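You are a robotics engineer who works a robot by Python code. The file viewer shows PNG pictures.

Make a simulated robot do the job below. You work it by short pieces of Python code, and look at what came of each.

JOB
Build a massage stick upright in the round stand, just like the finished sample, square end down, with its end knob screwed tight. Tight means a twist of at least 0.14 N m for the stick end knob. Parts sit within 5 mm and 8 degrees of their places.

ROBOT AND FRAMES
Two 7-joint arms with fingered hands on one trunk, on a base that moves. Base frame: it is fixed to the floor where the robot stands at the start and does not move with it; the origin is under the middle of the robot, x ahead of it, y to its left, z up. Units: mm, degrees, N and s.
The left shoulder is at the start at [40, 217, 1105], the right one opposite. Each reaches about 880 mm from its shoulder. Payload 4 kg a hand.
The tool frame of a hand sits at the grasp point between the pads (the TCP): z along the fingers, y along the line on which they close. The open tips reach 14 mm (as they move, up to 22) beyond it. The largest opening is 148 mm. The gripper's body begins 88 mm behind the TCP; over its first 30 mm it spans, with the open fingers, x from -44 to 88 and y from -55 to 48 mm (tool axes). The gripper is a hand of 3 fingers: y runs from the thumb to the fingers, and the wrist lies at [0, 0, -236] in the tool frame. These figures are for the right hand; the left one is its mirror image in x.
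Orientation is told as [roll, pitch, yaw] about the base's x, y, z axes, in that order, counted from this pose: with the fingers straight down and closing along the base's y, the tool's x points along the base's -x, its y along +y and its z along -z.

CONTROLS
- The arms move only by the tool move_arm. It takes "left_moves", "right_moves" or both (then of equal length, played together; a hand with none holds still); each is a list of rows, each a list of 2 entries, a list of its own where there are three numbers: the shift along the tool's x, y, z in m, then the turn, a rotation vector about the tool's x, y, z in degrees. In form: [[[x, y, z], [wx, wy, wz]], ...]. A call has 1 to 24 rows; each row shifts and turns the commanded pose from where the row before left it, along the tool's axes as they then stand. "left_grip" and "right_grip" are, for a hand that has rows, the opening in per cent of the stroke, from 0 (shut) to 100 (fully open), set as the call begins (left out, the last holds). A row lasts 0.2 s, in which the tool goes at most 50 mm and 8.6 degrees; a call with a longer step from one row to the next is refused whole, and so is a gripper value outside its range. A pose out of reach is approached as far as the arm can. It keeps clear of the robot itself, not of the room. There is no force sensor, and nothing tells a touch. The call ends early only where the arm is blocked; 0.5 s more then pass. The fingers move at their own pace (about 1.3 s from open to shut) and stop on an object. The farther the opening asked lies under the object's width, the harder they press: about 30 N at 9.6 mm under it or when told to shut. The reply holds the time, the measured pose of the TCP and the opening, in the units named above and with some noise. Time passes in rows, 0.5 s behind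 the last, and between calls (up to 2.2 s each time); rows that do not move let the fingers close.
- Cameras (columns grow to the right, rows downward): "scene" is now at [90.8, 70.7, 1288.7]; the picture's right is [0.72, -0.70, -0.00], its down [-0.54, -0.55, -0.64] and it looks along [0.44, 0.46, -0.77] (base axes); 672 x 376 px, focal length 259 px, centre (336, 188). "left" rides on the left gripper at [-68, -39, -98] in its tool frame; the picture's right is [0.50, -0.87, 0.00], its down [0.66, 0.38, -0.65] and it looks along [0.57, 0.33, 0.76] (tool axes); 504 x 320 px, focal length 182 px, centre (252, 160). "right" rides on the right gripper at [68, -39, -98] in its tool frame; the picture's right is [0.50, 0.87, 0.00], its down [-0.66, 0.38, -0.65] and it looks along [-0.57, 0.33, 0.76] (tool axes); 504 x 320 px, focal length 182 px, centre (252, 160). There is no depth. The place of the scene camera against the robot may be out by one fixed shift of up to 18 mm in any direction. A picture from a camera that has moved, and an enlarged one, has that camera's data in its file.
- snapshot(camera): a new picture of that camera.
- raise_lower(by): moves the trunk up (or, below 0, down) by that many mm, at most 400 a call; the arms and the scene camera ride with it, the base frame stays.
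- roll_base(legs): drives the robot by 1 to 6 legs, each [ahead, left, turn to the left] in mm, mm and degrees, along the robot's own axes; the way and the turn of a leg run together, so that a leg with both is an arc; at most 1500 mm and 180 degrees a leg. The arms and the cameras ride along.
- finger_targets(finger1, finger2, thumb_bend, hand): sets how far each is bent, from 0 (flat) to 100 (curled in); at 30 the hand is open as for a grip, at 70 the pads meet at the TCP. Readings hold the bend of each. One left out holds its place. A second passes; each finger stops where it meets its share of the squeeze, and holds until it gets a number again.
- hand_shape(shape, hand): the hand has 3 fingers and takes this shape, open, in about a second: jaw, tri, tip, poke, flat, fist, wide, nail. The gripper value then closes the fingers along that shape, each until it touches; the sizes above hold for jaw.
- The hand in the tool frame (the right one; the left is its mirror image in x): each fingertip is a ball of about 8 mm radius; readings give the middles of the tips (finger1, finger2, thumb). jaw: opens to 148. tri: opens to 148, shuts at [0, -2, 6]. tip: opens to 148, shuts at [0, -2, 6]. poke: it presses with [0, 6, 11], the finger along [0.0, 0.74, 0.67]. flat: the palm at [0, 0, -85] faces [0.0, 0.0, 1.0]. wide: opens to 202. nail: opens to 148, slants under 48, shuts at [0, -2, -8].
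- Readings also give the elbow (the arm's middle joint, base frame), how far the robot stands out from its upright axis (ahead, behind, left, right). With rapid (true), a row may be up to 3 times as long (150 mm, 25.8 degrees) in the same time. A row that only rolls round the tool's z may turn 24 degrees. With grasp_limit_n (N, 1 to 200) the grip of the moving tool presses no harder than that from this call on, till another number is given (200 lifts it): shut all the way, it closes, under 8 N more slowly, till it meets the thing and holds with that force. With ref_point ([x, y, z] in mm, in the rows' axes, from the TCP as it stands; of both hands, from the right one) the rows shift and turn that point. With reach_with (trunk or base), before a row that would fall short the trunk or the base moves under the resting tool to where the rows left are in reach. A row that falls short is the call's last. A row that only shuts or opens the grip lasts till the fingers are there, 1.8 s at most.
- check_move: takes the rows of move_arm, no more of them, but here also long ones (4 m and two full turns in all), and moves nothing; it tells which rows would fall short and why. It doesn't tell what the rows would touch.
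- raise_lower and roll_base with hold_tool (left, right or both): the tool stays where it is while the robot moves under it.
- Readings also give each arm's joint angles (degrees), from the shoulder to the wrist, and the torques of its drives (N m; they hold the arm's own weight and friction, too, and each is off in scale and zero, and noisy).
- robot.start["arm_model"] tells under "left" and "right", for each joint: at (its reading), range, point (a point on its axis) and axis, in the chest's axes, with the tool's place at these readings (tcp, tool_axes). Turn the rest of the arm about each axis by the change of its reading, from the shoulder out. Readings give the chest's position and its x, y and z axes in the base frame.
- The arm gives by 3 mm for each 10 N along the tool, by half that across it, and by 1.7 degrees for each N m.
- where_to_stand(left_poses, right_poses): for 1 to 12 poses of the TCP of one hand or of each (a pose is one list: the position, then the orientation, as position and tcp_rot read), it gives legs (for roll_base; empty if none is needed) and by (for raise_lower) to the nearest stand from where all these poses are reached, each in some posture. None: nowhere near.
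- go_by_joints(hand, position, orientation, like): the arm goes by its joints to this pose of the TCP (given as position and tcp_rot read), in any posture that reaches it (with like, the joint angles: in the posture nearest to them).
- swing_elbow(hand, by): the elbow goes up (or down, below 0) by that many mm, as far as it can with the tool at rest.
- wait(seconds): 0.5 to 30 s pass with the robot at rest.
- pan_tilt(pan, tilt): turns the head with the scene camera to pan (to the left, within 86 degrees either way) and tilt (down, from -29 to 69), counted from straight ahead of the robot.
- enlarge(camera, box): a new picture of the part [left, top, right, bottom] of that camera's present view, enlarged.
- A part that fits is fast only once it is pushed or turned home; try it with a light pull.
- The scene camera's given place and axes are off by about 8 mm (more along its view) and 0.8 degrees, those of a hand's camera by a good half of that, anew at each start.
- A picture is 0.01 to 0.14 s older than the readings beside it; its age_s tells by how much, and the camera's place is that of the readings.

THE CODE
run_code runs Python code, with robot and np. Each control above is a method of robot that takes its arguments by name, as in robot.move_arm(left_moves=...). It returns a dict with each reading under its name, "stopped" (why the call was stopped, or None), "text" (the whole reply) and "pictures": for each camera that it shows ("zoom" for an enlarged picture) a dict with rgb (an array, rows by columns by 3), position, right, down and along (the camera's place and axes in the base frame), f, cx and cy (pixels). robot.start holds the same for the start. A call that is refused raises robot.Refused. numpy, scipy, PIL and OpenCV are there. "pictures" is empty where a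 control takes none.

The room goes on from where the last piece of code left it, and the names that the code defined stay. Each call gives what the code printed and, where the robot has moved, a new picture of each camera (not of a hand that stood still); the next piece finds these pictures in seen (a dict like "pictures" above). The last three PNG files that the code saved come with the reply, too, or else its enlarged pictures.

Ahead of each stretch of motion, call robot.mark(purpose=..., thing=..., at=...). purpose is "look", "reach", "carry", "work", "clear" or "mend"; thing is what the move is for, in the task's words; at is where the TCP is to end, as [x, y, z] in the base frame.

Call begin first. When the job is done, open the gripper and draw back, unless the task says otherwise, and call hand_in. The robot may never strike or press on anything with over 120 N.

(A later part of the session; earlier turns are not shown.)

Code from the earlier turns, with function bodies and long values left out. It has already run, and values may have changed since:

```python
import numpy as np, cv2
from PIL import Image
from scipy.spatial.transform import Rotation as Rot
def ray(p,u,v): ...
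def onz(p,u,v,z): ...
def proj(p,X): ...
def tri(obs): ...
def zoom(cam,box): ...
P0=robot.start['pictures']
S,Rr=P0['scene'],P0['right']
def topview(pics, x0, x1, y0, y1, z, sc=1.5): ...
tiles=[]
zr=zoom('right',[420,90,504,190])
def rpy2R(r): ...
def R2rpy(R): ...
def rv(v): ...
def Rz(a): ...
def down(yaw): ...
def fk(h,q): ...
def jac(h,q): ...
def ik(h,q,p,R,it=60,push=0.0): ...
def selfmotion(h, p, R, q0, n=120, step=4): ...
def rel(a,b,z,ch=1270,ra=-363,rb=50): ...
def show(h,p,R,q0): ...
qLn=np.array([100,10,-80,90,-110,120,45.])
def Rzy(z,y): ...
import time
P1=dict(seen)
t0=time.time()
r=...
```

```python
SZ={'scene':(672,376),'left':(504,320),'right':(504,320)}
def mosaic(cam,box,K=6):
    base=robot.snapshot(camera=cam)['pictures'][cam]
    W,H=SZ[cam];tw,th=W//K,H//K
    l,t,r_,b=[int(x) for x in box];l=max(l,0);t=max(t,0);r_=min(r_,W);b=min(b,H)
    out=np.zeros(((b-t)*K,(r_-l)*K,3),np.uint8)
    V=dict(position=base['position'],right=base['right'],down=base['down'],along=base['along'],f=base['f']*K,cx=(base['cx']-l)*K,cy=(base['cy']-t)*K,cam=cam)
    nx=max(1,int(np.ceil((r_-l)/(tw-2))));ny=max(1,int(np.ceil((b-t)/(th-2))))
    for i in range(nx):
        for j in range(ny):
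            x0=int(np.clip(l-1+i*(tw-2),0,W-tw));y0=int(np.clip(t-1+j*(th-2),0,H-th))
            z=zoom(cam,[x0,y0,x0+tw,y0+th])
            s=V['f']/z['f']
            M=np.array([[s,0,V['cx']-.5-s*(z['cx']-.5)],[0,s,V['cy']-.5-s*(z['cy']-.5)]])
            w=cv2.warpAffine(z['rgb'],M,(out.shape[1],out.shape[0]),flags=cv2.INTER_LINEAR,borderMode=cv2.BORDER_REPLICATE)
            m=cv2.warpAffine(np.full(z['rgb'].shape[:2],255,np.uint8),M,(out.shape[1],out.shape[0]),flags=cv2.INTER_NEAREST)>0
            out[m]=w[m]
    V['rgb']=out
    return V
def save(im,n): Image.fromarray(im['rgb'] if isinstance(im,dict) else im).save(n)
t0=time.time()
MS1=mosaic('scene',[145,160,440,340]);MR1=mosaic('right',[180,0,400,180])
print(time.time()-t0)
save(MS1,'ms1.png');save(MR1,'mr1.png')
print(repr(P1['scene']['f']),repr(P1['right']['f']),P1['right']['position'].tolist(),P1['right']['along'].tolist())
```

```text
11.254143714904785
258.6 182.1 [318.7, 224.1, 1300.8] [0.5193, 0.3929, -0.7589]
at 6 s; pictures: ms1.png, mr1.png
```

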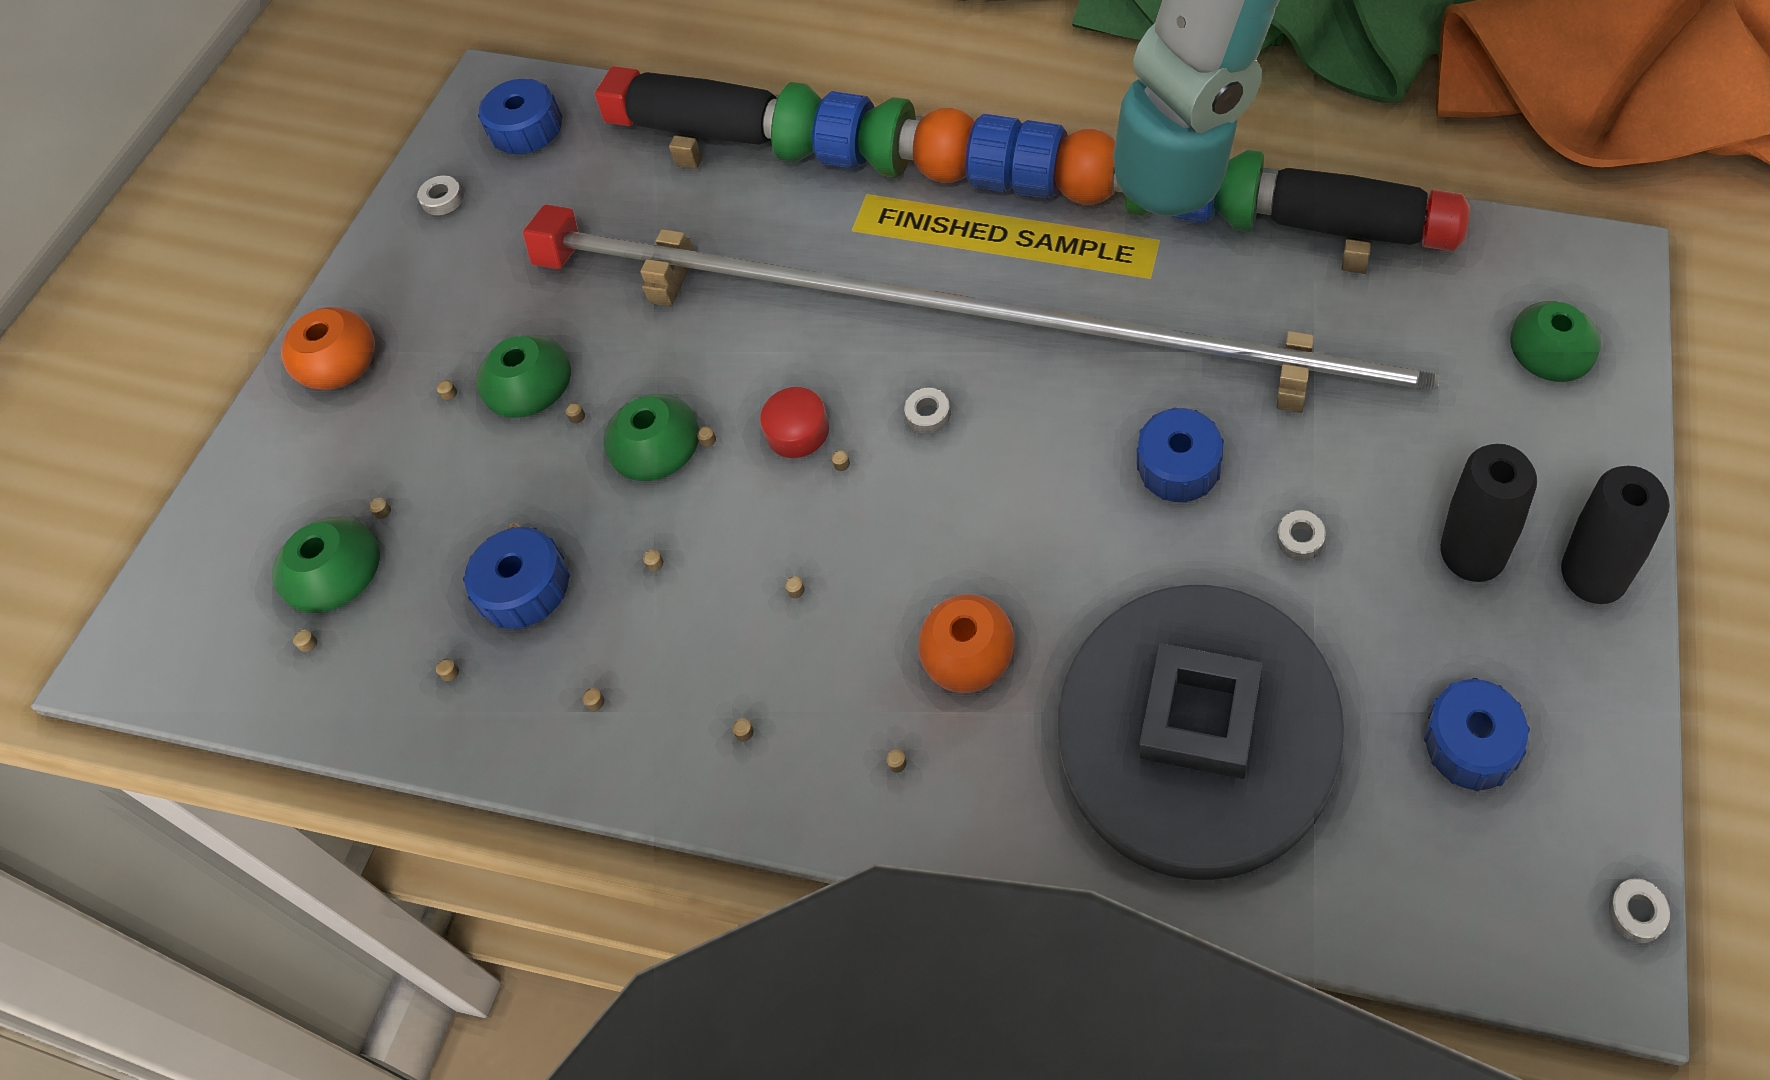

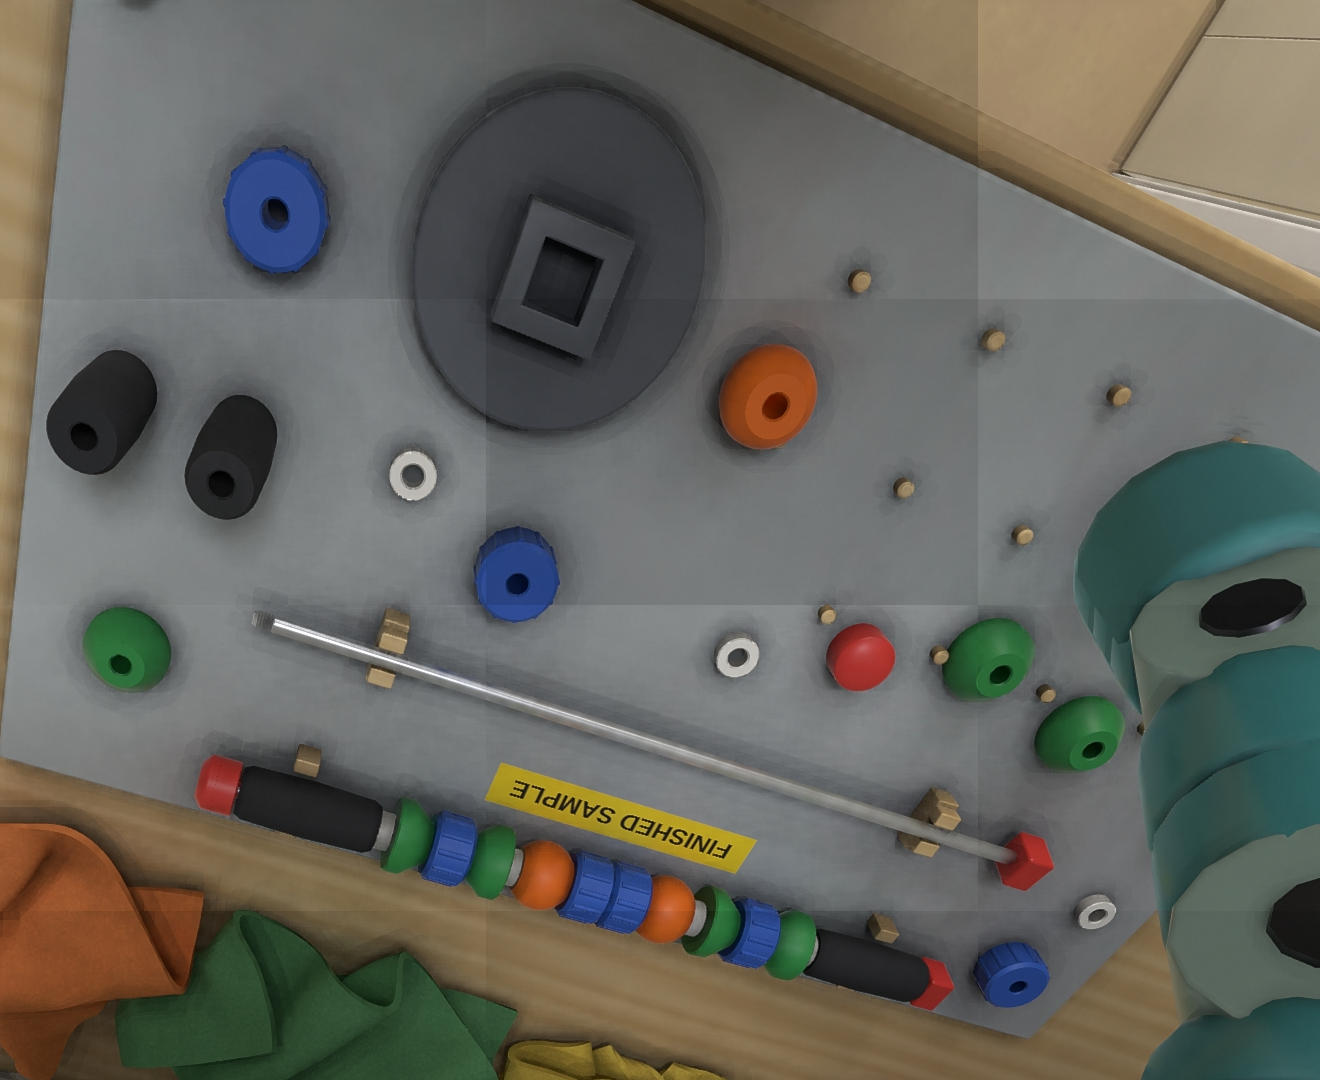

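```python
from scipy.optimize import least_squares
from scipy.ndimage import map_coordinates, gaussian_filter1d
CAL={k:np.zeros(6) for k in('scene','scene0','left','right')}
def cor(p,cal=None):
    d=(cal or CAL)[p['cam']]
    A=np.array([p['right'],p['down'],p['along']],float).T
    U,_,V=np.linalg.svd(A);A=U@V
    B=A@rv(d[:3]);q=dict(p);q['position']=np.array(p['position'],float)+A@d[3:]
    q['right'],q['down'],q['along']=B.T
    return q
def samp(p,X):
    uv=proj(p,X)-.5
    return np.stack([map_coordinates(p['rgb'][...,c].astype(np.float32) if 'f32' not in p else p['f32'][c],[uv[...,1],uv[...,0]],order=1,mode='nearest') for c in range(3)],-1)
def prep(p):
    p['f32']=[cv2.GaussianBlur(p['rgb'][...,c].astype(np.float32),(0,0),0.6) for c in range(3)];return p
def fitcirc(p,C,r0,w=2.0,ax=None,ang=None,it=3,fixr=False):
    # p corrected picture; circle about C in the plane with axes ax
    C=np.array(C,float);e1,e2=(np.eye(3)[:2] if ax is None else ax)
    th=np.radians(np.arange(0,360,5.) if ang is None else ang);D=np.cos(th)[:,None]*e1+np.sin(th)[:,None]*e2
    r=r0
    for k in range(it):
        rs=np.linspace(r-w,r+w,61)
        v=samp(p,C+D[:,None,:]*rs[None,:,None])
        g=np.linalg.norm(gaussian_filter1d(np.log(v+12),2,axis=1,order=1),axis=-1)
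        g[:,:3]=0;g[:,-3:]=0
        i=g.argmax(1);rr=rs[i];wt=np.minimum(g.max(1)/np.median(g.max(1)),1)
        xy=np.c_[rr*np.cos(th),rr*np.sin(th)]
        f=lambda x:(np.hypot(xy[:,0]-x[0],xy[:,1]-x[1])-(r0 if fixr else x[2]))*wt
        s=least_squares(f,[0,0,r],loss='cauchy',f_scale=.15)
        C=C+s.x[0]*e1+s.x[1]*e2;r=r0 if fixr else s.x[2];w=max(w*.6,.7)
    return C,r,np.median(np.abs(s.fun))
prep(MS1);prep(MR1)
for t in tiles: t['cam']='scene0';prep(t)
ZT={'blue':22,'spacer':8,'orange':33,'green':21,'grip':70}
kind=lambda n:n.rstrip('0123456789')
oS=dict(blue4=(514,102),spacer4=(438,191),orange2=(317,331),green3=(514,358),green2=(643,419),green4=(312,548),blue3=(510,566),spacer3=(927,406),blue2=(1180,442),spacer2=(1302,532),orange1=(964,629),blue1=(1480,724),spacer1=(1641,908),grip1=(1501,471),grip2=(1634,495),green1=(1561,322))
oR=dict(blue1=(275,212),grip2=(84,436),grip1=(221,484),spacer2=(413,476),blue2=(517,583),orange1=(776,406),green1=(120,664),spacer3=(737,657),green2=(1000,674),green3=(1093,749),spacer4=(1097,913),blue4=(1018,986))
OBS=[]
def addhole(p,n,uv,z,pr=True):
    q=cor(p);C,r,e=fitcirc(q,onz(q,*uv,z),5.0)
    u=proj(q,C)
    if pr: print(p['cam'],n,C,round(r,2),round(e,2),u-uv)
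    OBS.append((p,n,u));return C
for p,o in((MS1,oS),(MR1,oR)):
    for n,uv in o.items(): addhole(p,n,uv,797+ZT[kind(n)])
# start view: holes read off the top view
tv=dict(blue4=(95,422),spacer4=(121,515),green3=(258,589),green2=(362,585),blue3=(359,697),spacer3=(518,496),blue2=(660,438),spacer2=(758,460),orange1=(607,601),blue1=(884,513),spacer1=(993,565),grip1=(814,341),grip2=(890,317),green1=(835,240))
for n,(c,rw) in tv.items():
    X=np.array([800-rw/1.3,900-c/1.3,797])
    best=max(tiles,key=lambda t:min(proj(t,X)[0],672-proj(t,X)[0],proj(t,X)[1],376-proj(t,X)[1]))
    addhole(best,n,proj(best,X),797+ZT[kind(n)])
```

```text
scene blue4 [452.6 777.6 819. ] 4.52 0.13 [0.7 0.6]
scene spacer4 [394.6 780.4 805. ] 4.55 0.09 [0.4 0. ]
scene orange2 [295.  743.2 830. ] 4.52 0.11 [-0.2  0.9]
scene green3 [332.7 663.  818. ] 4.56 0.09 [-0.3 -0.4]
scene green2 [336.4 588.2 818. ] 4.66 0.11 [0.8 0.6]
scene green4 [219.8 668.5 818. ] 4.6 0.09 [ 0.1 -0.1]
scene blue3 [253.9 588.9 819. ] 4.64 0.07 [-0.4  0.4]
scene spacer3 [409.7 486.7 805. ] 4.71 0.08 [-0.2  1. ]
scene blue2 [442.5 371.7 819. ] 4.66 0.1 [0.5 0.9]
scene spacer2 [436.6 308.3 805. ] 4.72 0.08 [-0.  0.]
scene orange1 [319.4 404.  830. ] 4.79 0.11 [-0.2  0.6]
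scene blue1 [388.4 209.8 819. ] 4.98 0.13 [0.3 1.1]
scene spacer1 [359.2 132.8 805. ] 4.68 0.07 [0.2 0.2]
scene grip1 [468.3 239.6 867. ] 4.79 0.08 [1.2 0.9]
scene grip2 [484.2 190.  867. ] 4.77 0.07 [ 0.5 -0.4]
scene green1 [587.4 245.6 818. ] 4.54 0.09 [0.9 1. ]
right blue1 [395.9 210.6 819. ] 4.66 0.06 [0.  2.6]
right grip2 [489.5 191.7 867. ] 4.68 0.04 [-0.   1.3]
right grip1 [473.4 240.8 867. ] 4.7 0.06 [0.4 0.3]
right spacer2 [442.5 307.7 805. ] 4.62 0.07 [0.  0.1]
right blue2 [448.  370.2 819. ] 4.59 0.1 [0.5 1. ]
right orange1 [328.6 402.2 830. ] 4.6 0.09 [-0.7  0.3]
right green1 [590.9 245.9 818. ] 4.57 0.08 [1.  0.6]
right spacer3 [415.4 482.6 805. ] 4.5 0.09 [0.5 0.8]
right green2 [343.6 582.1 818. ] 4.42 0.09 [0.1 1. ]
right green3 [339.7 654.4 818. ] 4.31 0.14 [-0.4  1.3]
right spacer4 [399.1 767.1 805. ] 4.34 0.14 [0.3 2.3]
right blue4 [455.4 763.7 819. ] 4.23 0.15 [-0.1  0.7]
scene0 blue4 [458.2 792.6 819. ] 4.47 0.13 [0.4 0.3]
scene0 spacer4 [398.7 794.6 805. ] 4.54 0.15 [0.3 0.3]
scene0 green3 [335.6 674.1 818. ] 4.55 0.12 [-0.2  0.7]
scene0 green2 [339.1 597.8 818. ] 4.62 0.1 [ 0.6 -0. ]
scene0 blue3 [255.6 598.8 819. ] 4.61 0.09 [-0.7  0.8]
scene0 spacer3 [413.3 494.4 805. ] 4.69 0.1 [ 0.5 -0.1]
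scene0 blue2 [446.4 377.7 819. ] 4.7 0.1 [0.3 0.2]
scene0 spacer2 [439.8 312.9 805. ] 4.71 0.09 [-0.8  0.8]
scene0 orange1 [321.  408.4 830. ] 4.66 0.08 [0.3 0.7]
scene0 blue1 [391.2 212.9 819. ] 4.77 0.1 [0.8 0.8]
scene0 spacer1 [360.9 134.5 805. ] 4.75 0.05 [1.5 1.1]
scene0 grip1 [473.8 244.8 867. ] 4.83 0.07 [-0.2  0.5]
scene0 grip2 [489.8 194.3 867. ] 4.77 0.08 [0.9 0.8]
scene0 green1 [592.5 249.5 818. ] 4.59 0.1 [-0.2  0.8]
at 6 s; pictures: none, as the robot has not moved
```

```python
def addpt(p,n,uv): OBS.append((p,n,np.array(uv,float)))
for n,a,b in [('lab1',(865,195),(738,873)),('lab2',(1160,239),(485,799)),('lab3',(1152,278),(501,763)),('lab4',(852,231),(757,840)),
  ('sock1',(1175,669),(579,326)),('sock2',(1236,679),(521,302)),('sock3',(1229,736),(544,236)),('sock4',(1166,725),(602,261)),
  ('sock5',(1159,644),(592,356)),('sock6',(1262,661),(492,317)),('sock7',(1247,761),(530,196)),('sock8',(1141,742),(635,240))]:
    addpt(MS1,n,np.array(a)+.5);addpt(MR1,n,np.array(b)+.5)
PT={}
EXTRA=[]
def ba(pr=True):
    global CAL
    names=sorted({n for _,n,_ in OBS});kinds=sorted({kind(n) for n in names});cams=list(CAL)
    for n in names:
        if n not in PT:
            p,_,u=[o for o in OBS if o[1]==n][0];PT[n]=onz(cor(p),*u,797+ZT.get(kind(n),20))
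    kz={k:np.mean([PT[n][2] for n in names if kind(n)==k]) for k in kinds}
    x0=np.r_[np.concatenate([CAL[c] for c in cams]),[kz[k] for k in kinds],np.concatenate([PT[n][:2] for n in names])]
    groups={}
    for p,n,u in OBS: groups.setdefault(id(p),(p,[],[]));groups[id(p)][1].append(n);groups[id(p)][2].append(u)
    def unp(x):
        cal={c:x[6*i:6*i+6] for i,c in enumerate(cams)};o=6*len(cams)
        z=dict(zip(kinds,x[o:o+len(kinds)]));o+=len(kinds)
        return cal,{n:np.r_[x[o+2*i:o+2*i+2],z[kind(n)]] for i,n in enumerate(names)}
    def f(x):
        cal,P=unp(x);res=[]
        for p,ns,us in groups.values():
            w=np.array([.4 if kind(n) in('lab','sock') else 1 for n in ns])[:,None]
            res.append(((proj(cor(p,cal),[P[n] for n in ns])-np.array(us))*w/0.5).ravel())
        for c in cams:
            res.append(cal[c]/(np.r_[[.5]*3,[10]*3] if c.startswith('scene') else np.r_[[.3]*3,[3]*3]))
        res.append((cal['scene']-cal['scene0'])/np.r_[[.05]*3,[4]*3])
        for e in EXTRA: res.append(e(cal,P))
        return np.concatenate(res)
    s=least_squares(f,x0,loss='soft_l1',f_scale=2,x_scale='jac')
    cal,P=unp(s.x);CAL.update({k:v.copy() for k,v in cal.items()});PT.update(P)
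    sd=np.sqrt(np.diag(np.linalg.pinv(s.jac.T@s.jac)))
    if pr:
        print('rms',np.sqrt(np.mean(s.fun**2)).round(2))
        for i,c in enumerate(cams): print(c,np.round(CAL[c],2).tolist(),'sd',np.round(sd[6*i:6*i+6],2).tolist())
        print({k:round(float(v),1) for k,v in zip(kinds,s.x[6*len(cams):])},'sd',sd[6*len(cams)].round(1))
        for p,ns,us in groups.values():
            if len(ns)>3: print(p['cam'],len(ns),np.abs(proj(cor(p),[P[n] for n in ns])-np.array(us)).mean().round(2),end='; ')
        print()
ba()
for n in PT: print(n,PT[n])
```

```text
rms 0.48
scene [-0.73, 0.05, -0.05, -0.27, -9.8, 10.6] sd [0.12, 0.19, 0.2, 3.44, 3.15, 4.9]
scene0 [-0.74, 0.06, -0.04, 3.26, -5.47, 12.31] sd [0.11, 0.18, 0.19, 3.19, 5.15, 4.23]
left [-0.0, -0.0, -0.0, -0.0, 0.0, 0.0] sd [0.3, 0.3, 0.3, 3.0, 3.0, 3.0]
right [-0.26, 0.22, 0.2, 0.57, -1.73, -2.27] sd [0.16, 0.19, 0.21, 2.74, 2.94, 3.1]
{'blue': 815.5, 'green': 813.4, 'grip': 867.1, 'lab': 797.0, 'orange': 821.7, 'sock': 826.7, 'spacer': 800.9} sd 11.2
scene 28 0.34; right 24 0.35; 
blue1 [394.2 212.6 815.5]
blue2 [447.1 373.9 815.5]
blue3 [259.5 590.3 815.5]
blue4 [455.5 775.  815.5]
green1 [591.7 248.3 813.4]
green2 [341.7 589.8 813.4]
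green3 [337.8 663.9 813.4]
green4 [225.6 670.2 813.4]
grip1 [471.4 242.5 867.1]
grip2 [487.4 193.4 867.1]
lab1 [505.3 589.  797. ]
lab2 [554.  442.4 797. ]
lab3 [531.2 434.7 797. ]
lab4 [483.1 580.8 797. ]
orange1 [326.6 408.  821.7]
orange2 [301.4 746.9 821.7]
sock1 [352.3 324.8 826.7]
sock2 [359.9 302.  826.7]
sock3 [338.8 294.8 826.7]
sock4 [331.3 317.4 826.7]
sock5 [357.4 335.5 826.7]
sock6 [370.7 296.4 826.7]
sock7 [333.  283.6 826.7]
sock8 [319.9 322.5 826.7]
spacer1 [365.2 135.4 800.9]
spacer2 [441.6 310.8 800.9]
spacer3 [414.4 488.3 800.9]
spacer4 [398.4 778.8 800.9]
at 6 s; pictures: none, as the robot has not moved
```

```python
zr['cam']='right';prep(zr)
im=Image.open('006_zoom.png');print(im.info)
Rr['cam']='right';prep(Rr)
for n in ['blue1','blue2','spacer1','spacer2','green1','grip1','grip2','blue3','orange2','green2']:
    print(n,proj(cor(Rr),PT[n]),proj(cor(zr),PT[n]))
A=mosaic('scene',[90,10,400,120],K=4);save(A,'a.png')
B=mosaic('right',[140,190,490,310],K=4);save(B,'b.png')
```

```text
Traceback (most recent call last):
  File "code13", line 3, in <module>
    im=Image.open('006_zoom.png');print(im.info)
FileNotFoundError: [Errno 2] No such file or directory: '006_zoom.png'
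at 6 s; pictures: none, as the robot has not moved
```

```python
import os;print(os.getcwd(),os.listdir('.')[:20])
Rr['cam']='right';prep(Rr)
for n in ['blue1','blue2','spacer1','spacer2','green1','grip1','grip2','blue3','orange2','green2']:
    print(n,proj(cor(Rr),PT[n]),proj(cor(zr),PT[n]))
A=mosaic('scene',[90,10,400,120],K=4);save(A,'a.png')
B=mosaic('right',[140,190,490,310],K=4);save(B,'b.png')
save(cv2.resize(Rr['rgb'][40:220,240:504],None,fx=5,fy=5,interpolation=cv2.INTER_CUBIC),'c.png')
```

```text
/workdir/runs/start0 ['now.json', 'mr1.png', '.link', '.new', 'floor.png', 'top.png', '.mark', 'ms1.png', '.shown', 'printed.txt', 'zr.png', 'pics', 'zl.png', 'zs.png']
blue1 [307.5 108.6] [-124.8   59.4]
blue2 [342.  155.1] [-14.5 208.3]
spacer1 [285.1  74.1] [-196.6  -51. ]
spacer2 [323.6 140.1] [-73.3 160.4]
green1 [269.3 172.2] [-247.   263.1]
grip1 [299.7 154.6] [-149.7  206.6]
grip2 [276.9 150.7] [-222.8  194.4]
blue3 [468.5 136.9] [390.6 150.1]
orange2 [479.6 173. ] [426.  265.6]
green2 [430.9 159.2] [270.2 221.4]
at 6 s; pictures: a.png, b.png, c.png
```

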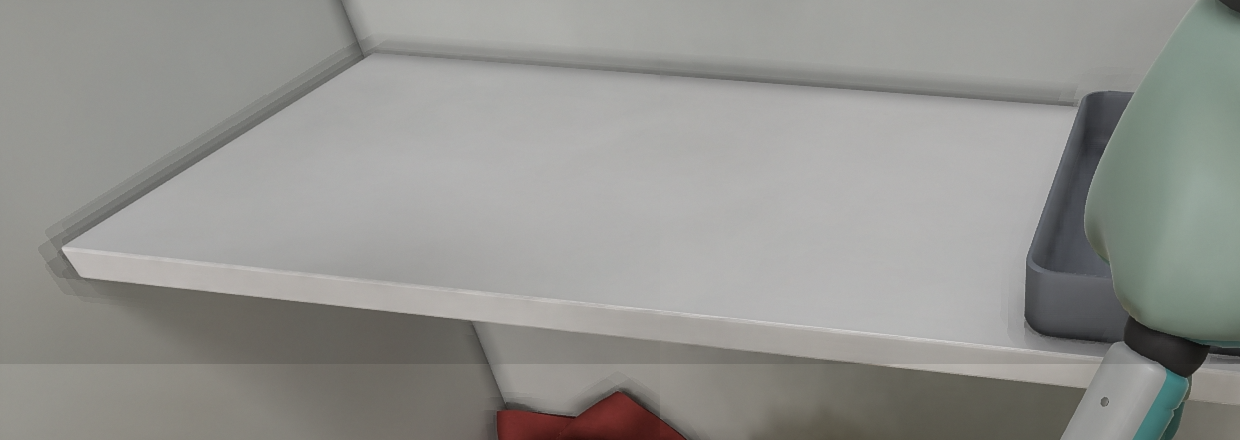

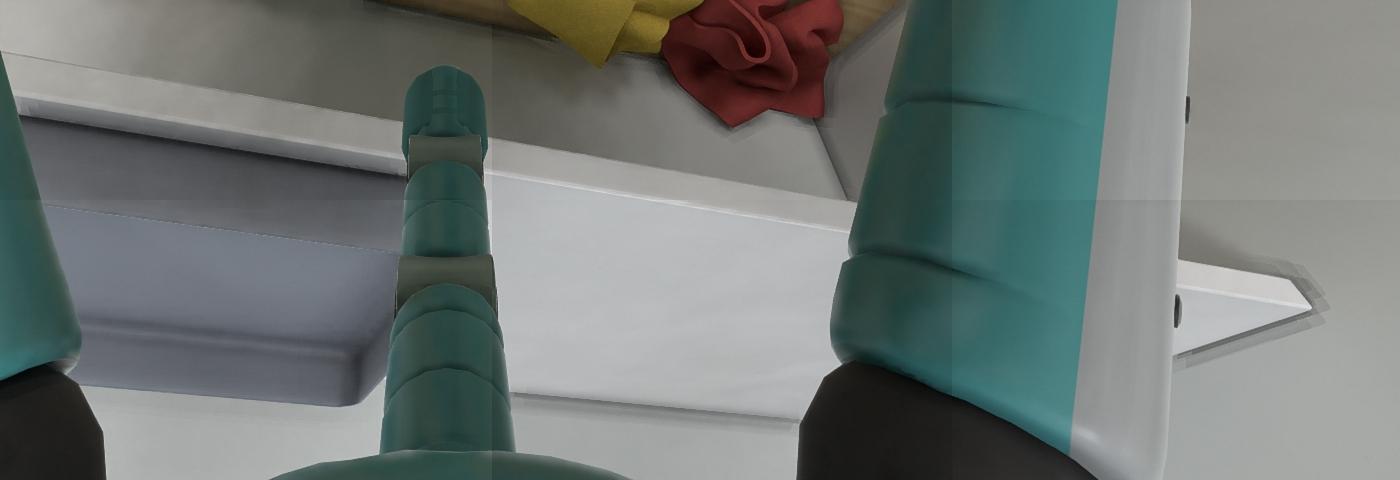

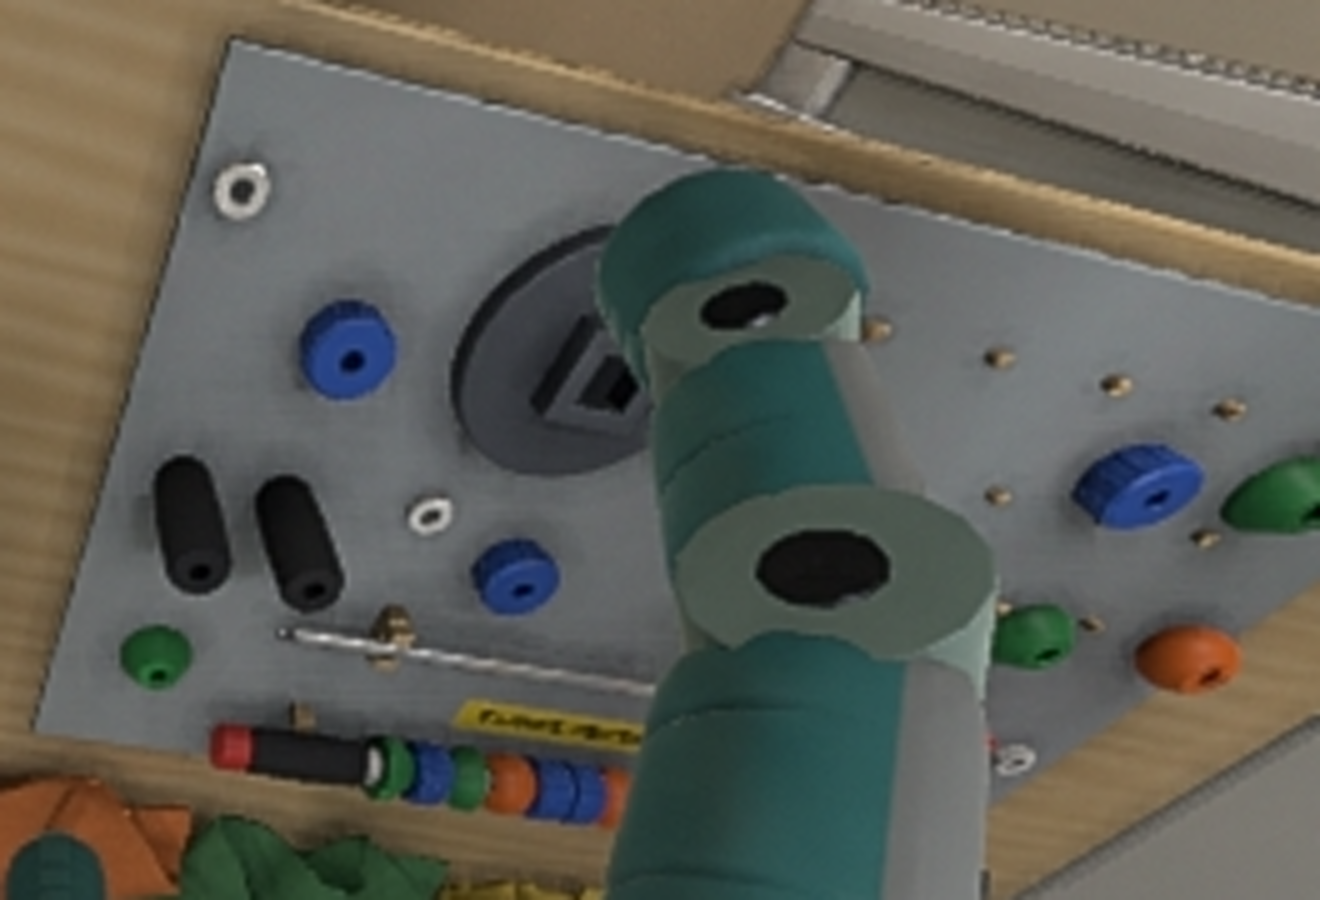

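```python
print(os.listdir('pics')[:12])
for n,uv in dict(spacer1=(242,190),blue1=(352,361),grip2=(200,571),grip1=(315,590),spacer2=(430,516),blue2=(521,590),green1=(157,673)).items():
    addpt(Rr,n,(240+(uv[0]+.5)/5,40+(uv[1]+.5)/5))
for n,uv in dict(blue3=(400,159),orange2=(433,274),green2=(329,253)).items():
    if n=='green2': n='green3'
    addpt(zr,n,np.array(uv)+.5)
ba()
for n in PT: print(n,PT[n],end='; ')
C0=np.mean([PT['sock%d'%i] for i in range(1,9)],0)
d=(PT['lab1']+PT['lab4']-PT['lab2']-PT['lab3']);print('\nlabel ang',np.degrees(np.arctan2(-d[0],d[1])))
d=(PT['sock5']+PT['sock8']-PT['sock6']-PT['sock7']);print('sock ang',np.degrees(np.arctan2(-d[0],d[1])))
TA=17.8
def toT(X): X=np.array(X,float);return np.r_[(Rz(-TA)@(X-C0))[:2],X[2]]
def frT(a,b,z): return np.r_[(C0+Rz(TA)@[a,b,0])[:2],z]
print('C0',C0)
for uvA,uvB in (((62,247),(1312,308)),((82,277),(1289,278))):
    X,e=tri([(cor(A),*uvA),(cor(B),*uvB)]);print('shelf',toT(X),e)
def plane(p,u1,u2):
    o,d1=ray(p,*u1);_,d2=ray(p,*u2);n=np.cross(d1,d2);return n/np.linalg.norm(n),o
def line2(pl1,pl2,b):
    bd=Rz(TA)@[0,1,0]
    return np.linalg.solve([pl1[0],pl2[0],bd],[pl1[0]@pl1[1],pl2[0]@pl2[1],bd@C0+b])
p1=plane(cor(A),(82,277),(1085,387));p2=plane(cor(B),(3,53),(1289,278))
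for b in(-100,200,500): print('shelf low edge',toT(line2(p1,p2,b)))
p1=plane(cor(MS1),(580,241),(1415,377.5));p2=plane(cor(MR1),(280,625),(1000,853))
for b in(0,200,400): print('rod',toT(line2(p1,p2,b)))
print('tip',toT(tri([(cor(MS1),1436,380),(cor(MR1),254,618)])[0]),'thread start',toT(tri([(cor(MS1),1419,378),(cor(MR1),273,623)])[0]))
for n in PT:
    if kind(n) not in('lab','sock'): print(n,toT(PT[n]))
```

```text
['011_zoom.png', '001_scene.png', '021_zoom.png', '001_right.png', '066_zoom.json', '007_zoom.json', '024_zoom.json', '070_zoom.json', '064_zoom.json', '012_zoom.json', '054_zoom.json', '036_scene.png']
rms 0.96
scene [-0.71, -0.07, -0.15, 4.48, -11.25, 17.08] sd [0.12, 0.12, 0.1, 2.5, 3.13, 3.21]
scene0 [-0.71, -0.06, -0.15, 6.84, -13.07, 17.24] sd [0.1, 0.12, 0.1, 2.49, 2.98, 3.25]
left [0.0, -0.0, -0.0, -0.0, 0.0, -0.0] sd [0.3, 0.3, 0.3, 3.0, 3.0, 3.0]
right [-0.35, 0.34, 0.1, -0.36, -2.42, -3.09] sd [0.14, 0.12, 0.09, 2.62, 3.05, 3.3]
{'blue': 834.9, 'green': 832.7, 'grip': 884.5, 'lab': 817.0, 'orange': 840.7, 'sock': 845.5, 'spacer': 820.8} sd 3.5
scene 28 0.35; right 24 0.35; right 7 0.22; 
blue1 [391.3 212.4 834.9]; blue2 [441.8 367.6 834.9]; blue3 [260.8 575.3 834.9]; blue4 [449.  753.7 834.9]; green1 [581.3 247.3 832.7]; green2 [340.  575.2 832.7]; green3 [336.  646.4 832.7]; green4 [228.1 652.3 832.7]; grip1 [465.3 241.3 884.5]; grip2 [480.8 194.2 884.5]; lab1 [497.4 574.9 817. ]; lab2 [544.5 433.9 817. ]; lab3 [522.6 426.3 817. ]; lab4 [476.  566.9 817. ]; orange1 [325.9 400.1 840.7]; orange2 [300.9 726.4 840.7]; sock1 [350.8 320.2 845.5]; sock2 [358.1 298.3 845.5]; sock3 [337.9 291.3 845.5]; sock4 [330.7 313.  845.5]; sock5 [355.7 330.4 845.5]; sock6 [368.6 292.9 845.5]; sock7 [332.4 280.5 845.5]; sock8 [319.7 317.9 845.5]; spacer1 [363.7 138.1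 820.8]; spacer2 [436.7 306.9 820.8]; spacer3 [410.1 477.6 820.8]; spacer4 [394.  757.2 820.8]; 
label ang 18.402788837845677
sock ang 18.81169449360969
C0 [344.2 305.6 845.5]
shelf [ 231.4  586.3 1141.7] [0.4 0.4]
shelf [ 230.2  585.3 1125.2] [0.5 0.5]
shelf low edge [ 236.5 -100.  1125.1]
shelf low edge [ 252.7  200.  1113.3]
shelf low edge [ 268.9  500.  1101.6]
rod [163.2  -0.  835.8]
rod [161.9 200.  835.7]
rod [160.5 400.  835.5]
tip [165.8 -75.1 833.1] thread start [163.8 -67.  835.9]
blue1 [  16.4 -103.1  834.9]
blue2 [111.9  29.3 834.9]
blue3 [  3.1 282.3 834.9]
blue4 [236.7 394.6 834.9]
green1 [ 207.9 -127.9  832.7]
green2 [ 78.4 258.  832.7]
green3 [ 96.4 327.  832.7]
green4 [ -4.6 365.7 832.7]
grip1 [ 95.7 -98.2 884.5]
grip2 [  96.  -147.8  884.5]
orange1 [ 11.4  95.6 840.7]
orange2 [ 87.4 413.9 840.7]
spacer1 [ -32.7 -165.4  820.8]
spacer2 [ 88.5 -26.9 820.8]
spacer3 [115.4 143.7 820.8]
spacer4 [185.5 414.8 820.8]
at 6 s; pictures: none, as the robot has not moved
```

```python
for p,n,u in OBS:
    e=proj(cor(p),PT[n])-u
    if np.abs(e).max()>1.5: print(p['cam'],n,e)
S['cam']='scene0'
print('shelf right end',toT(onz(cor(S),520,22,1125)))
H=mosaic('scene',[320,0,500,205],K=5)
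q=cor(H);Rt=rpy2R([0,.1,7.3]);pt=np.array([381.9,271.3,1203.5])
im=H['rgb'].copy()
for t in [[71.3,41.6,6.0],[-71.1,41.0,5.3],[-0.1,-82.2,6.2]]:
    X=pt+Rt@t;u=proj(q,X);rad=8*q['f']/((X-q['position'])@q['along'])
    cv2.circle(im,tuple(int(x) for x in u),int(rad),(255,0,0),1)
save(im,'a.png')
```

```text
scene sock7 [1.1 2.4]
right sock7 [0.7 1.9]
right green3 [0.  5.4]
shelf right end [ 275.  -181.6 1125. ]
at 6 s; pictures: a.png
```

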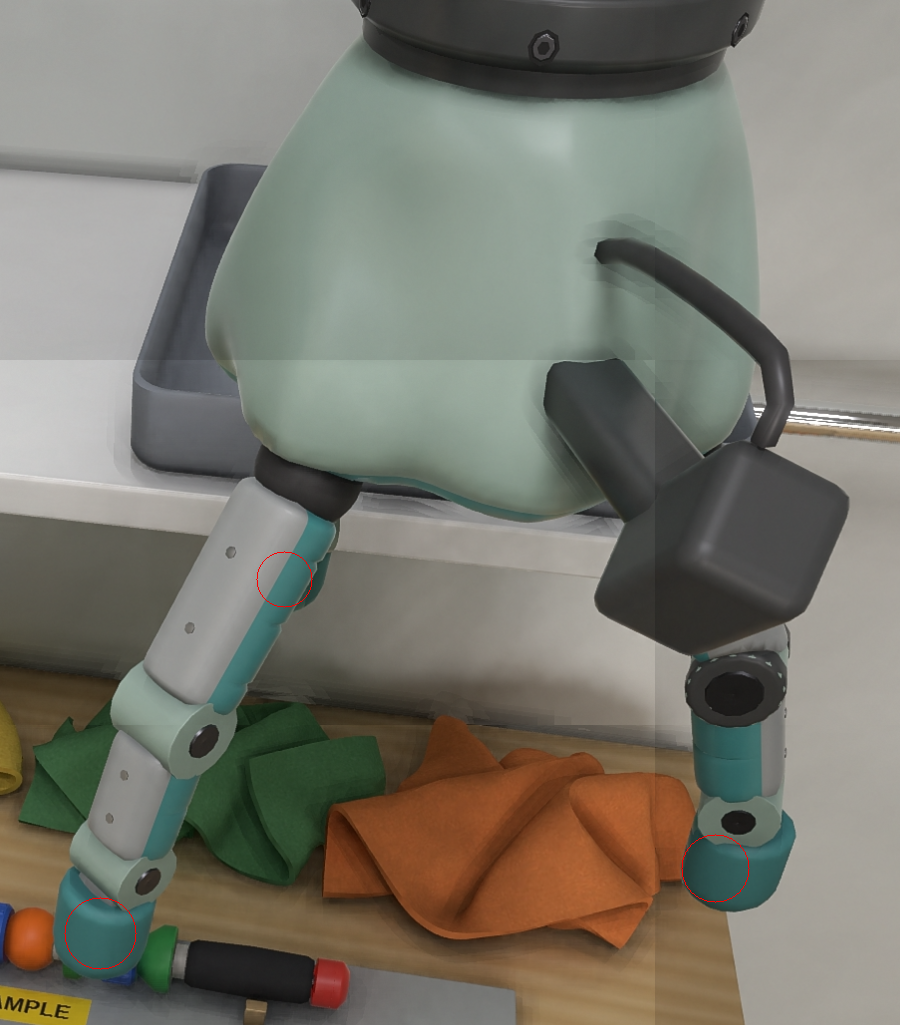

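```python
OBS[:]=[o for o in OBS if not(o[0] is zr and o[1]=='green3') and o[1]!='sock7']
PT.pop('sock7')
ba()
C0=np.mean([PT['sock%d'%i] for i in range(1,5)],0);TA=18.2
print(C0)
im=cv2.resize(S['rgb'][0:60,330:560],None,fx=6,fy=6,interpolation=cv2.INTER_CUBIC)
for a,z,col in((230,1125,(255,0,0)),):
    for b in range(-300,400,50):
        u=(proj(cor(S),frT(a,b,z))-[330,0])*6;cv2.circle(im,tuple(int(x) for x in u),3,col,-1);cv2.putText(im,str(b),tuple(int(x) for x in u+[0,20]),0,.5,col,1)
save(im,'a.png')
for uvA,uvB in (((62,247),(1312,308)),((82,277),(1289,278))):
    X,e=tri([(cor(A),*uvA),(cor(B),*uvB)]);print('shelf',toT(X),e)
```

```text
rms 0.47
scene [-0.7, -0.04, -0.2, 4.35, -10.8, 17.11] sd [0.12, 0.12, 0.1, 2.51, 3.15, 3.25]
scene0 [-0.71, -0.03, -0.2, 6.81, -12.67, 17.12] sd [0.1, 0.12, 0.1, 2.5, 3.0, 3.28]
left [0.0, -0.0, 0.0, 0.0, -0.0, 0.0] sd [0.3, 0.3, 0.3, 3.0, 3.0, 3.0]
right [-0.32, 0.33, 0.05, -0.45, -2.51, -3.23] sd [0.15, 0.12, 0.09, 2.62, 3.06, 3.34]
{'blue': 835.1, 'green': 833.1, 'grip': 884.7, 'lab': 817.4, 'orange': 840.8, 'sock': 845.3, 'spacer': 821.1} sd 3.5
scene 27 0.29; right 23 0.31; right 7 0.18; 
[344.2 305.2 845.3]
shelf [ 234.7  584.3 1141.2] [0.4 0.4]
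shelf [ 233.5  583.2 1124.8] [0.4 0.4]
at 6 s; pictures: a.png
```

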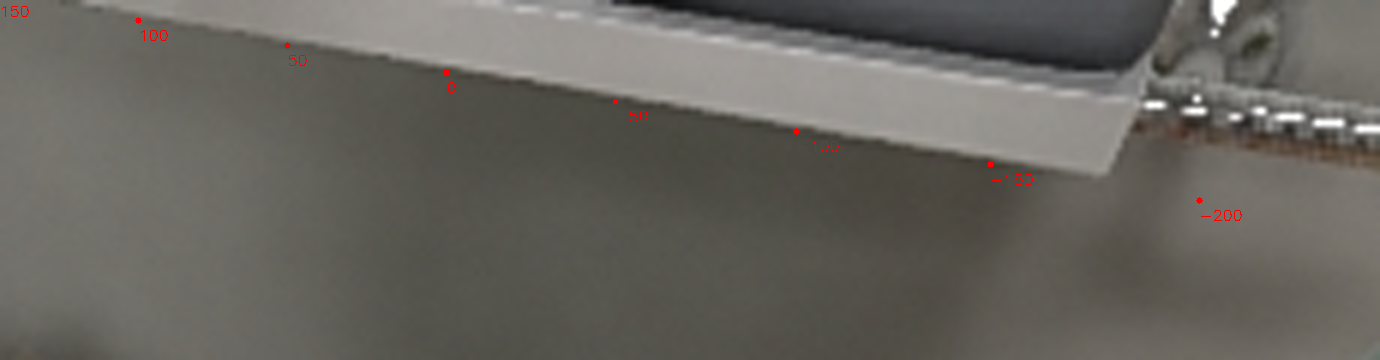

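```python
from scipy.spatial.transform import Slerp
from scipy.ndimage import uniform_filter1d
def _mount(h):
    s=1 if h=='right' else -1
    t=np.array([67.6*s,-39,-97.7]);al=np.array([-.5658*s,.3267,.7571]);al/=np.linalg.norm(al)
    ri=np.array([.5,.866025*s,0]);ri-=al*(ri@al);ri/=np.linalg.norm(ri)
    return t,np.array([ri,np.cross(al,ri),al]).T
MNT={h:_mount(h) for h in('left','right')}
def toolof(p,h=None):
    t,M=MNT[h or p['cam']];A=np.array([p['right'],p['down'],p['along']],float).T
    U,_,V=np.linalg.svd(A);R=U@V@M.T
    return np.array(p['position'],float)-R@t,R
def tool(h): return toolof(robot.snapshot(camera=h)['pictures'][h],h)
def mkpath(start,wps,sm=0.5):
    # wps: (p,R[,mm per row[,deg per row]]) ; returns poses, one per row
    P=[start[0]];Q=[start[1]];T=[0.]
    for w in wps:
        v=w[2] if len(w)>2 else 45;om=w[3] if len(w)>3 else 8.0
        d=np.linalg.norm(w[0]-P[-1]);a=np.degrees(Rot.from_matrix(w[1]@Q[-1].T).magnitude())
        T.append(T[-1]+max(d/v,a/om,1e-3));P.append(np.array(w[0],float));Q.append(w[1])
    T=np.array(T);P=np.array(P);wr=sm/0.2
    n=int(np.ceil(T[-1]+wr));T*=(n-wr)/T[-1];K=20
    ts=np.arange(-5*K,(n+5)*K+1)/K;tt=np.clip(ts-wr/2,0,T[-1])
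    X=np.stack([np.interp(tt,T,P[:,i]) for i in range(3)],1)
    q=Slerp(T,Rot.from_matrix(np.array(Q)))(tt).as_quat()
    for i in range(1,len(q)):
        if q[i]@q[i-1]<0:q[i]*=-1
    k=int(wr*K)//2*2+1
    X=uniform_filter1d(X,k,axis=0,mode='nearest');q=uniform_filter1d(q,k,axis=0,mode='nearest')
    idx=5*K+K*np.arange(1,n+1)
    out=[(X[i],Rot.from_quat(q[i]).as_matrix()) for i in idx];out[-1]=(P[-1],Q[-1])
    return out
def torows(start,poses):
    p,R=start;rows=[]
    for p2,R2 in poses:
        rows.append([(R.T@(p2-p)/1000).tolist(),np.degrees(Rot.from_matrix(R.T@R2).as_rotvec()).tolist()]);p,R=p2,R2
    return rows
LAST=dict(r=None);LOG=[]
def chest():
    r=LAST['r'];return np.array(r['chest position']),np.array(r['chest axes']).T
def note(r):
    LAST['r']=r;LOG.append({k:v for k,v in r.items() if k not in('pictures','text')});return r
def brief(r,hs=('left','right')):
    print('t',r['t'],'stopped',r['stopped'],'chest z',r['chest position'][2])
    for h in hs:
        print(' ',h,'T',toT(r[h+'_position']),'rot',r[h+'_tcp_rot'],'w',r[h+'_grip_width'],'q',np.round(r[h+'_joint angles']),'elbowT',toT(r[h+'_elbow']))
        print('     tips',r[h+'_fingertips'],'tq',r[h+'_joint torques'])
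def sim(h,poses,pr=True,every=3):
    c,Ax=chest();q=np.array(LAST['r'][h+'_joint angles']);out=[]
    for i,(p,R) in enumerate(poses):
        q,e=ik(h,q,Ax.T@(p-c),Ax.T@R);pts=fk(h,q)[2]@Ax.T+c;out.append((q,pts))
        if pr and(i%every==0 or i==len(poses)-1): print('  ',i,toT(p),'q',np.round(q),'elb',np.round(toT(pts[3])),'wr',np.round(toT(pts[5])),'e %.1f'%e)
    return out
Z6=[[0,0,0],[0,0,0]]
def plan(left=None,right=None,sm=0.5,starts={}):
    pl={}
    for h,w in(('left',left),('right',right)):
        if w is not None:
            st=starts.get(h) or tool(h);ps=mkpath(st,w,sm);pl[h]=dict(start=st,poses=ps,rows=torows(st,ps))
    n=max(len(v['rows']) for v in pl.values())
    for v in pl.values(): v['rows']+= [Z6]*(n-len(v['rows']))
    return pl
def check(pl,s=True):
    n=len(next(iter(pl.values()))['rows']);print('rows',n)
    print(robot.check_move(**{h+'_moves':v['rows'][:24] for h,v in pl.items()})['text'])
    if s:
        for h,v in pl.items(): print(h);sim(h,v['poses'])
def run(pl,pr=True,**kw):
    n=len(next(iter(pl.values()))['rows']);k=int(np.ceil(n/24));m=int(np.ceil(n/k))
    for i in range(0,n,m):
        r=note(robot.move_arm(**{h+'_moves':v['rows'][i:i+m] for h,v in pl.items()},**kw));kw={}
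        if r['stopped'] or 'short' in r['text']: print('!!',r['text'][:600]);break
    if pr:
        brief(r,list(pl))
        for h,v in pl.items():
            p,R=tool(h);print('  ',h,'err',Rz(-TA)@(p-v['poses'][-1][0]),np.round(np.degrees(Rot.from_matrix(R@v['poses'][-1][1].T).as_rotvec()),2).tolist())
    return r
def dn(y): return down(TA+y)
pct=lambda w:float(np.clip(w/148*100,0,100))
LAST['r']={'chest position':[20.0,162.2,1233.3],'chest axes':[[0.9922,0.1249,-0.0036],[-0.1249,0.9922,-0.0018],[0.0033,0.0022,1.0]],'left_joint angles':[125.4,24.1,44.4,120.3,8.5,117.4,70.9],'right_joint angles':[110.1,3.0,-75.1,95.5,-114.6,129.4,141.1]}
for h in('left','right'): p,R=tool(h);print(p,toT(p),R2rpy(R))
pl=plan(left=[(frT(20,270,1080),dn(50)),(frT(140,150,900),dn(90))],right=[(frT(80,-148,1040),dn(75)),(frT(96,-148,940),dn(120))])
check(pl)
```

```text
[  -0.1  663.3 1248.3] [-215.3  447.7 1248.3] [-0.1  0.1  7.2]
[ 380.7  271.  1202.9] [  24.   -43.8 1202.9] [-0.1  0.2  7.1]
rows 19
left hand would fall short: row 12, 13, 14, 15, 16 (row 12: joint 2, 6, 7 at its end (1 is at the shoulder); short by 42.0 mm and 7.0 degrees; another posture of the arm reaches the last pose; with reach_with the robot looks for a place from which the rows are in reach)
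left fingertips at the last pose, as now bent (base frame): [[368.0, 547.0, 896.0], [413.0, 412.0, 896.0], [507.0, 518.0, 896.0]]
right fingertips at the last pose, as now bent (base frame): [[508.0, 115.0, 936.0], [402.0, 210.0, 936.0], [537.0, 254.0, 936.0]]
left
   0 [-209.1  443.1 1243.9] q [123.  23.  45. 122.   9. 118.  72.] elb [  13.  281. 1430.] wr [-209.  444. 1480.] e 0.0
   3 [-132.8  385.4 1189.3] q [105.  14.  51. 133.   7. 131.  87.] elb [  71.  214. 1341.] wr [-133.  386. 1425.] e 0.0
   6 [ -42.8  317.5 1125. ] q [ 87.  -3.  56. 137.   1. 153. 112.] elb [  84.  104. 1233.] wr [ -43.  318. 1361.] e 0.0
   9 [  39.   250.8 1050.9] q [ 74. -20.  60. 131.  11. 164. 154.] elb [  42.    5. 1154.] wr [  39.  251. 1287.] e 0.0
   12 [102.9 187.1 955.7] q [ 60. -23.  57. 119.  17. 164. 172.] elb [   3.   -7. 1074.] wr [ 106.  219. 1202.] e 153.7
   15 [140. 150. 900.] q [ 58. -23.  58. 105.  15. 164. 172.] elb [  -4.   -5. 1062.] wr [ 161.  200. 1157.] e 290.5
right
   0 [  25.1  -45.8 1199.8] q [ 110.    3.  -76.   95. -115.  129.  139.] elb [ -21. -312. 1364.] wr [  26.  -46. 1435.] e 0.0
   3 [  38.2  -70.3 1161.5] q [ 107.    7.  -80.   99. -114.  123.  120.] elb [ -19. -338. 1344.] wr [  39.  -70. 1397.] e 0.0
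   6 [  53.7  -99.1 1116.5] q [ 103.   12.  -85.  102. -114.  117.   97.] elb [ -21. -366. 1321.] wr [  54.  -99. 1352.] e 0.0
   9 [  69.2 -127.9 1071.4] q [ 101.   15.  -90.  103. -115.  110.   73.] elb [ -25. -391. 1301.] wr [  69. -128. 1307.] e 0.0
   12 [  82.5 -147.8 1023.8] q [  98.   18.  -96.  102. -115.  103.   49.] elb [ -27. -404. 1280.] wr [  82. -148. 1259.] e 0.0
   15 [  91.1 -148.   970.9] q [  94.   17. -101.  100. -117.   96.   27.] elb [ -22. -399. 1255.] wr [  91. -148. 1207.] e 0.0
   18 [  96. -148.  940.] q [  92.   16. -104.   98. -117.   91.   14.] elb [ -20. -394. 1240.] wr [  96. -148. 1176.] e 0.0
at 6 s; pictures: scene
```

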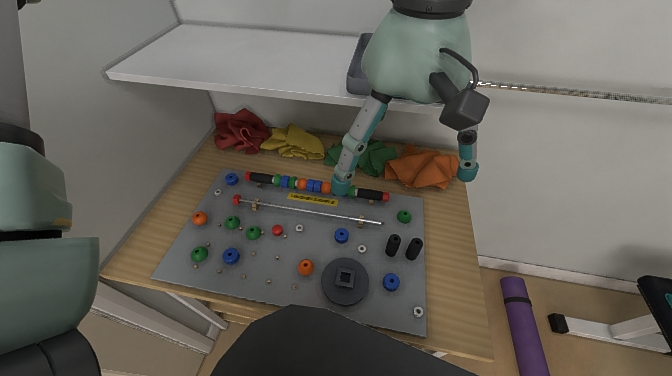

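```python
c,Ax=chest()
tp,tR=frT(110,165,960),dn(90)
sm_=selfmotion('left',Ax.T@(tp-c),Ax.T@tR,qLn)
for q in sm_[::5]: print(np.round(q),np.round(toT(fk('left',q)[2][3]@Ax.T+c)))
qg=min(sm_,key=lambda q:abs(q[2]+100));q0=np.array(LAST['r']['left_joint angles'])
print(qg)
for s in np.linspace(0,1,11):
    p,R,pts,_=fk('left',q0+(qg-q0)*s)
    print(round(s,1),'tcp',np.round(toT(Ax@p+c)),'z',np.round(Rz(-TA)@Ax@R[:,2]*100),'elb',np.round(toT(Ax@pts[3]+c)),'wr',np.round(toT(Ax@pts[5]+c)))
```

```text
[  53.   51.  -46.  118. -163.  145.    9.] [ -19.  394. 1101.]
[  58.   54.  -54.  118. -153.  135.   18.] [ -17.  403. 1124.]
[  65.   56.  -65.  118. -144.  125.   26.] [ -14.  411. 1151.]
[  74.   58.  -76.  118. -136.  115.   32.] [ -11.  416. 1180.]
[  83.   58.  -89.  118. -129.  106.   37.] [  -8.  418. 1209.]
[  93.   58. -102.  118. -123.   98.   42.] [  -5.  416. 1239.]
[ 103.   56. -115.  118. -117.   89.   46.] [  -2.  410. 1271.]
[ 111.   53. -127.  118. -110.   79.   49.] [   1.  398. 1304.]
[ 119.   48. -139.  118. -103.   68.   52.] [   4.  380. 1340.]
[  91.    58.1  -98.9  118.4 -123.9   99.4   41. ]
0.0 tcp [-219.  448. 1250.] z [   0.   -0. -100.] elb [   4.  286. 1440.] wr [-219.  448. 1486.]
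0.1 tcp [-287.  394. 1299.] z [-25.  -5. -97.] elb [   9.  299. 1424.] wr [-227.  407. 1527.]
0.2 tcp [-318.  317. 1352.] z [-44. -17. -88.] elb [  14.  311. 1407.] wr [-215.  357. 1560.]
0.3 tcp [-308.  228. 1394.] z [-53. -32. -79.] elb [  19.  322. 1389.] wr [-184.  303. 1580.]
0.4 tcp [-259.  140. 1412.] z [-51. -46. -72.] elb [  22.  333. 1369.] wr [-138.  249. 1582.]
0.5 tcp [-182.   67. 1398.] z [-43. -57. -70.] elb [  25.  345. 1348.] wr [ -81.  201. 1563.]
0.6 tcp [ -92.   21. 1349.] z [-30. -61. -74.] elb [  25.  357. 1326.] wr [ -21.  164. 1522.]
0.7 tcp [  -5.    9. 1269.] z [-17. -56. -81.] elb [  23.  370. 1302.] wr [  35.  140. 1460.]
0.8 tcp [  63.   32. 1169.] z [ -7. -43. -90.] elb [  17.  384. 1278.] wr [  79.  132. 1381.]
0.9 tcp [ 103.   87. 1061.] z [ -1. -23. -97.] elb [   8.  400. 1255.] wr [ 106.  141. 1291.]
1.0 tcp [110. 165. 960.] z [   0.    0. -100.] elb [  -6.  416. 1233.] wr [ 110.  165. 1196.]
at 6 s; pictures: none, as the robot has not moved
```

```python
robot.mark(purpose='reach',thing='black handle grip',at=frT(96,-148,940).tolist())
pl=plan(right=[(frT(80,-148,1040),dn(75)),(frT(96,-148,940),dn(120))])
r=run(pl,right_grip=pct(54))
```

```text
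t 10.9 stopped None chest z 1233.3
  right T [  95.8 -150.2  941.7] rot [0.2, 0.2, 138.2] w 54.3 q [  93.   16. -104.   99. -116.   91.   15.] elbowT [ -23.2 -397.9 1248.7]
     tips [[30.1, 17.8, 6.0], [-30.3, 16.9, 5.6], [-0.1, -34.8, 6.4]] tq [23.28, -0.74, 6.65, 0.72, 0.07, 0.18, -0.01]
   right err [ 1.3 -2.3  1.5] [-0.22, 0.05, 0.02]
at 11 s; pictures: scene, right
```

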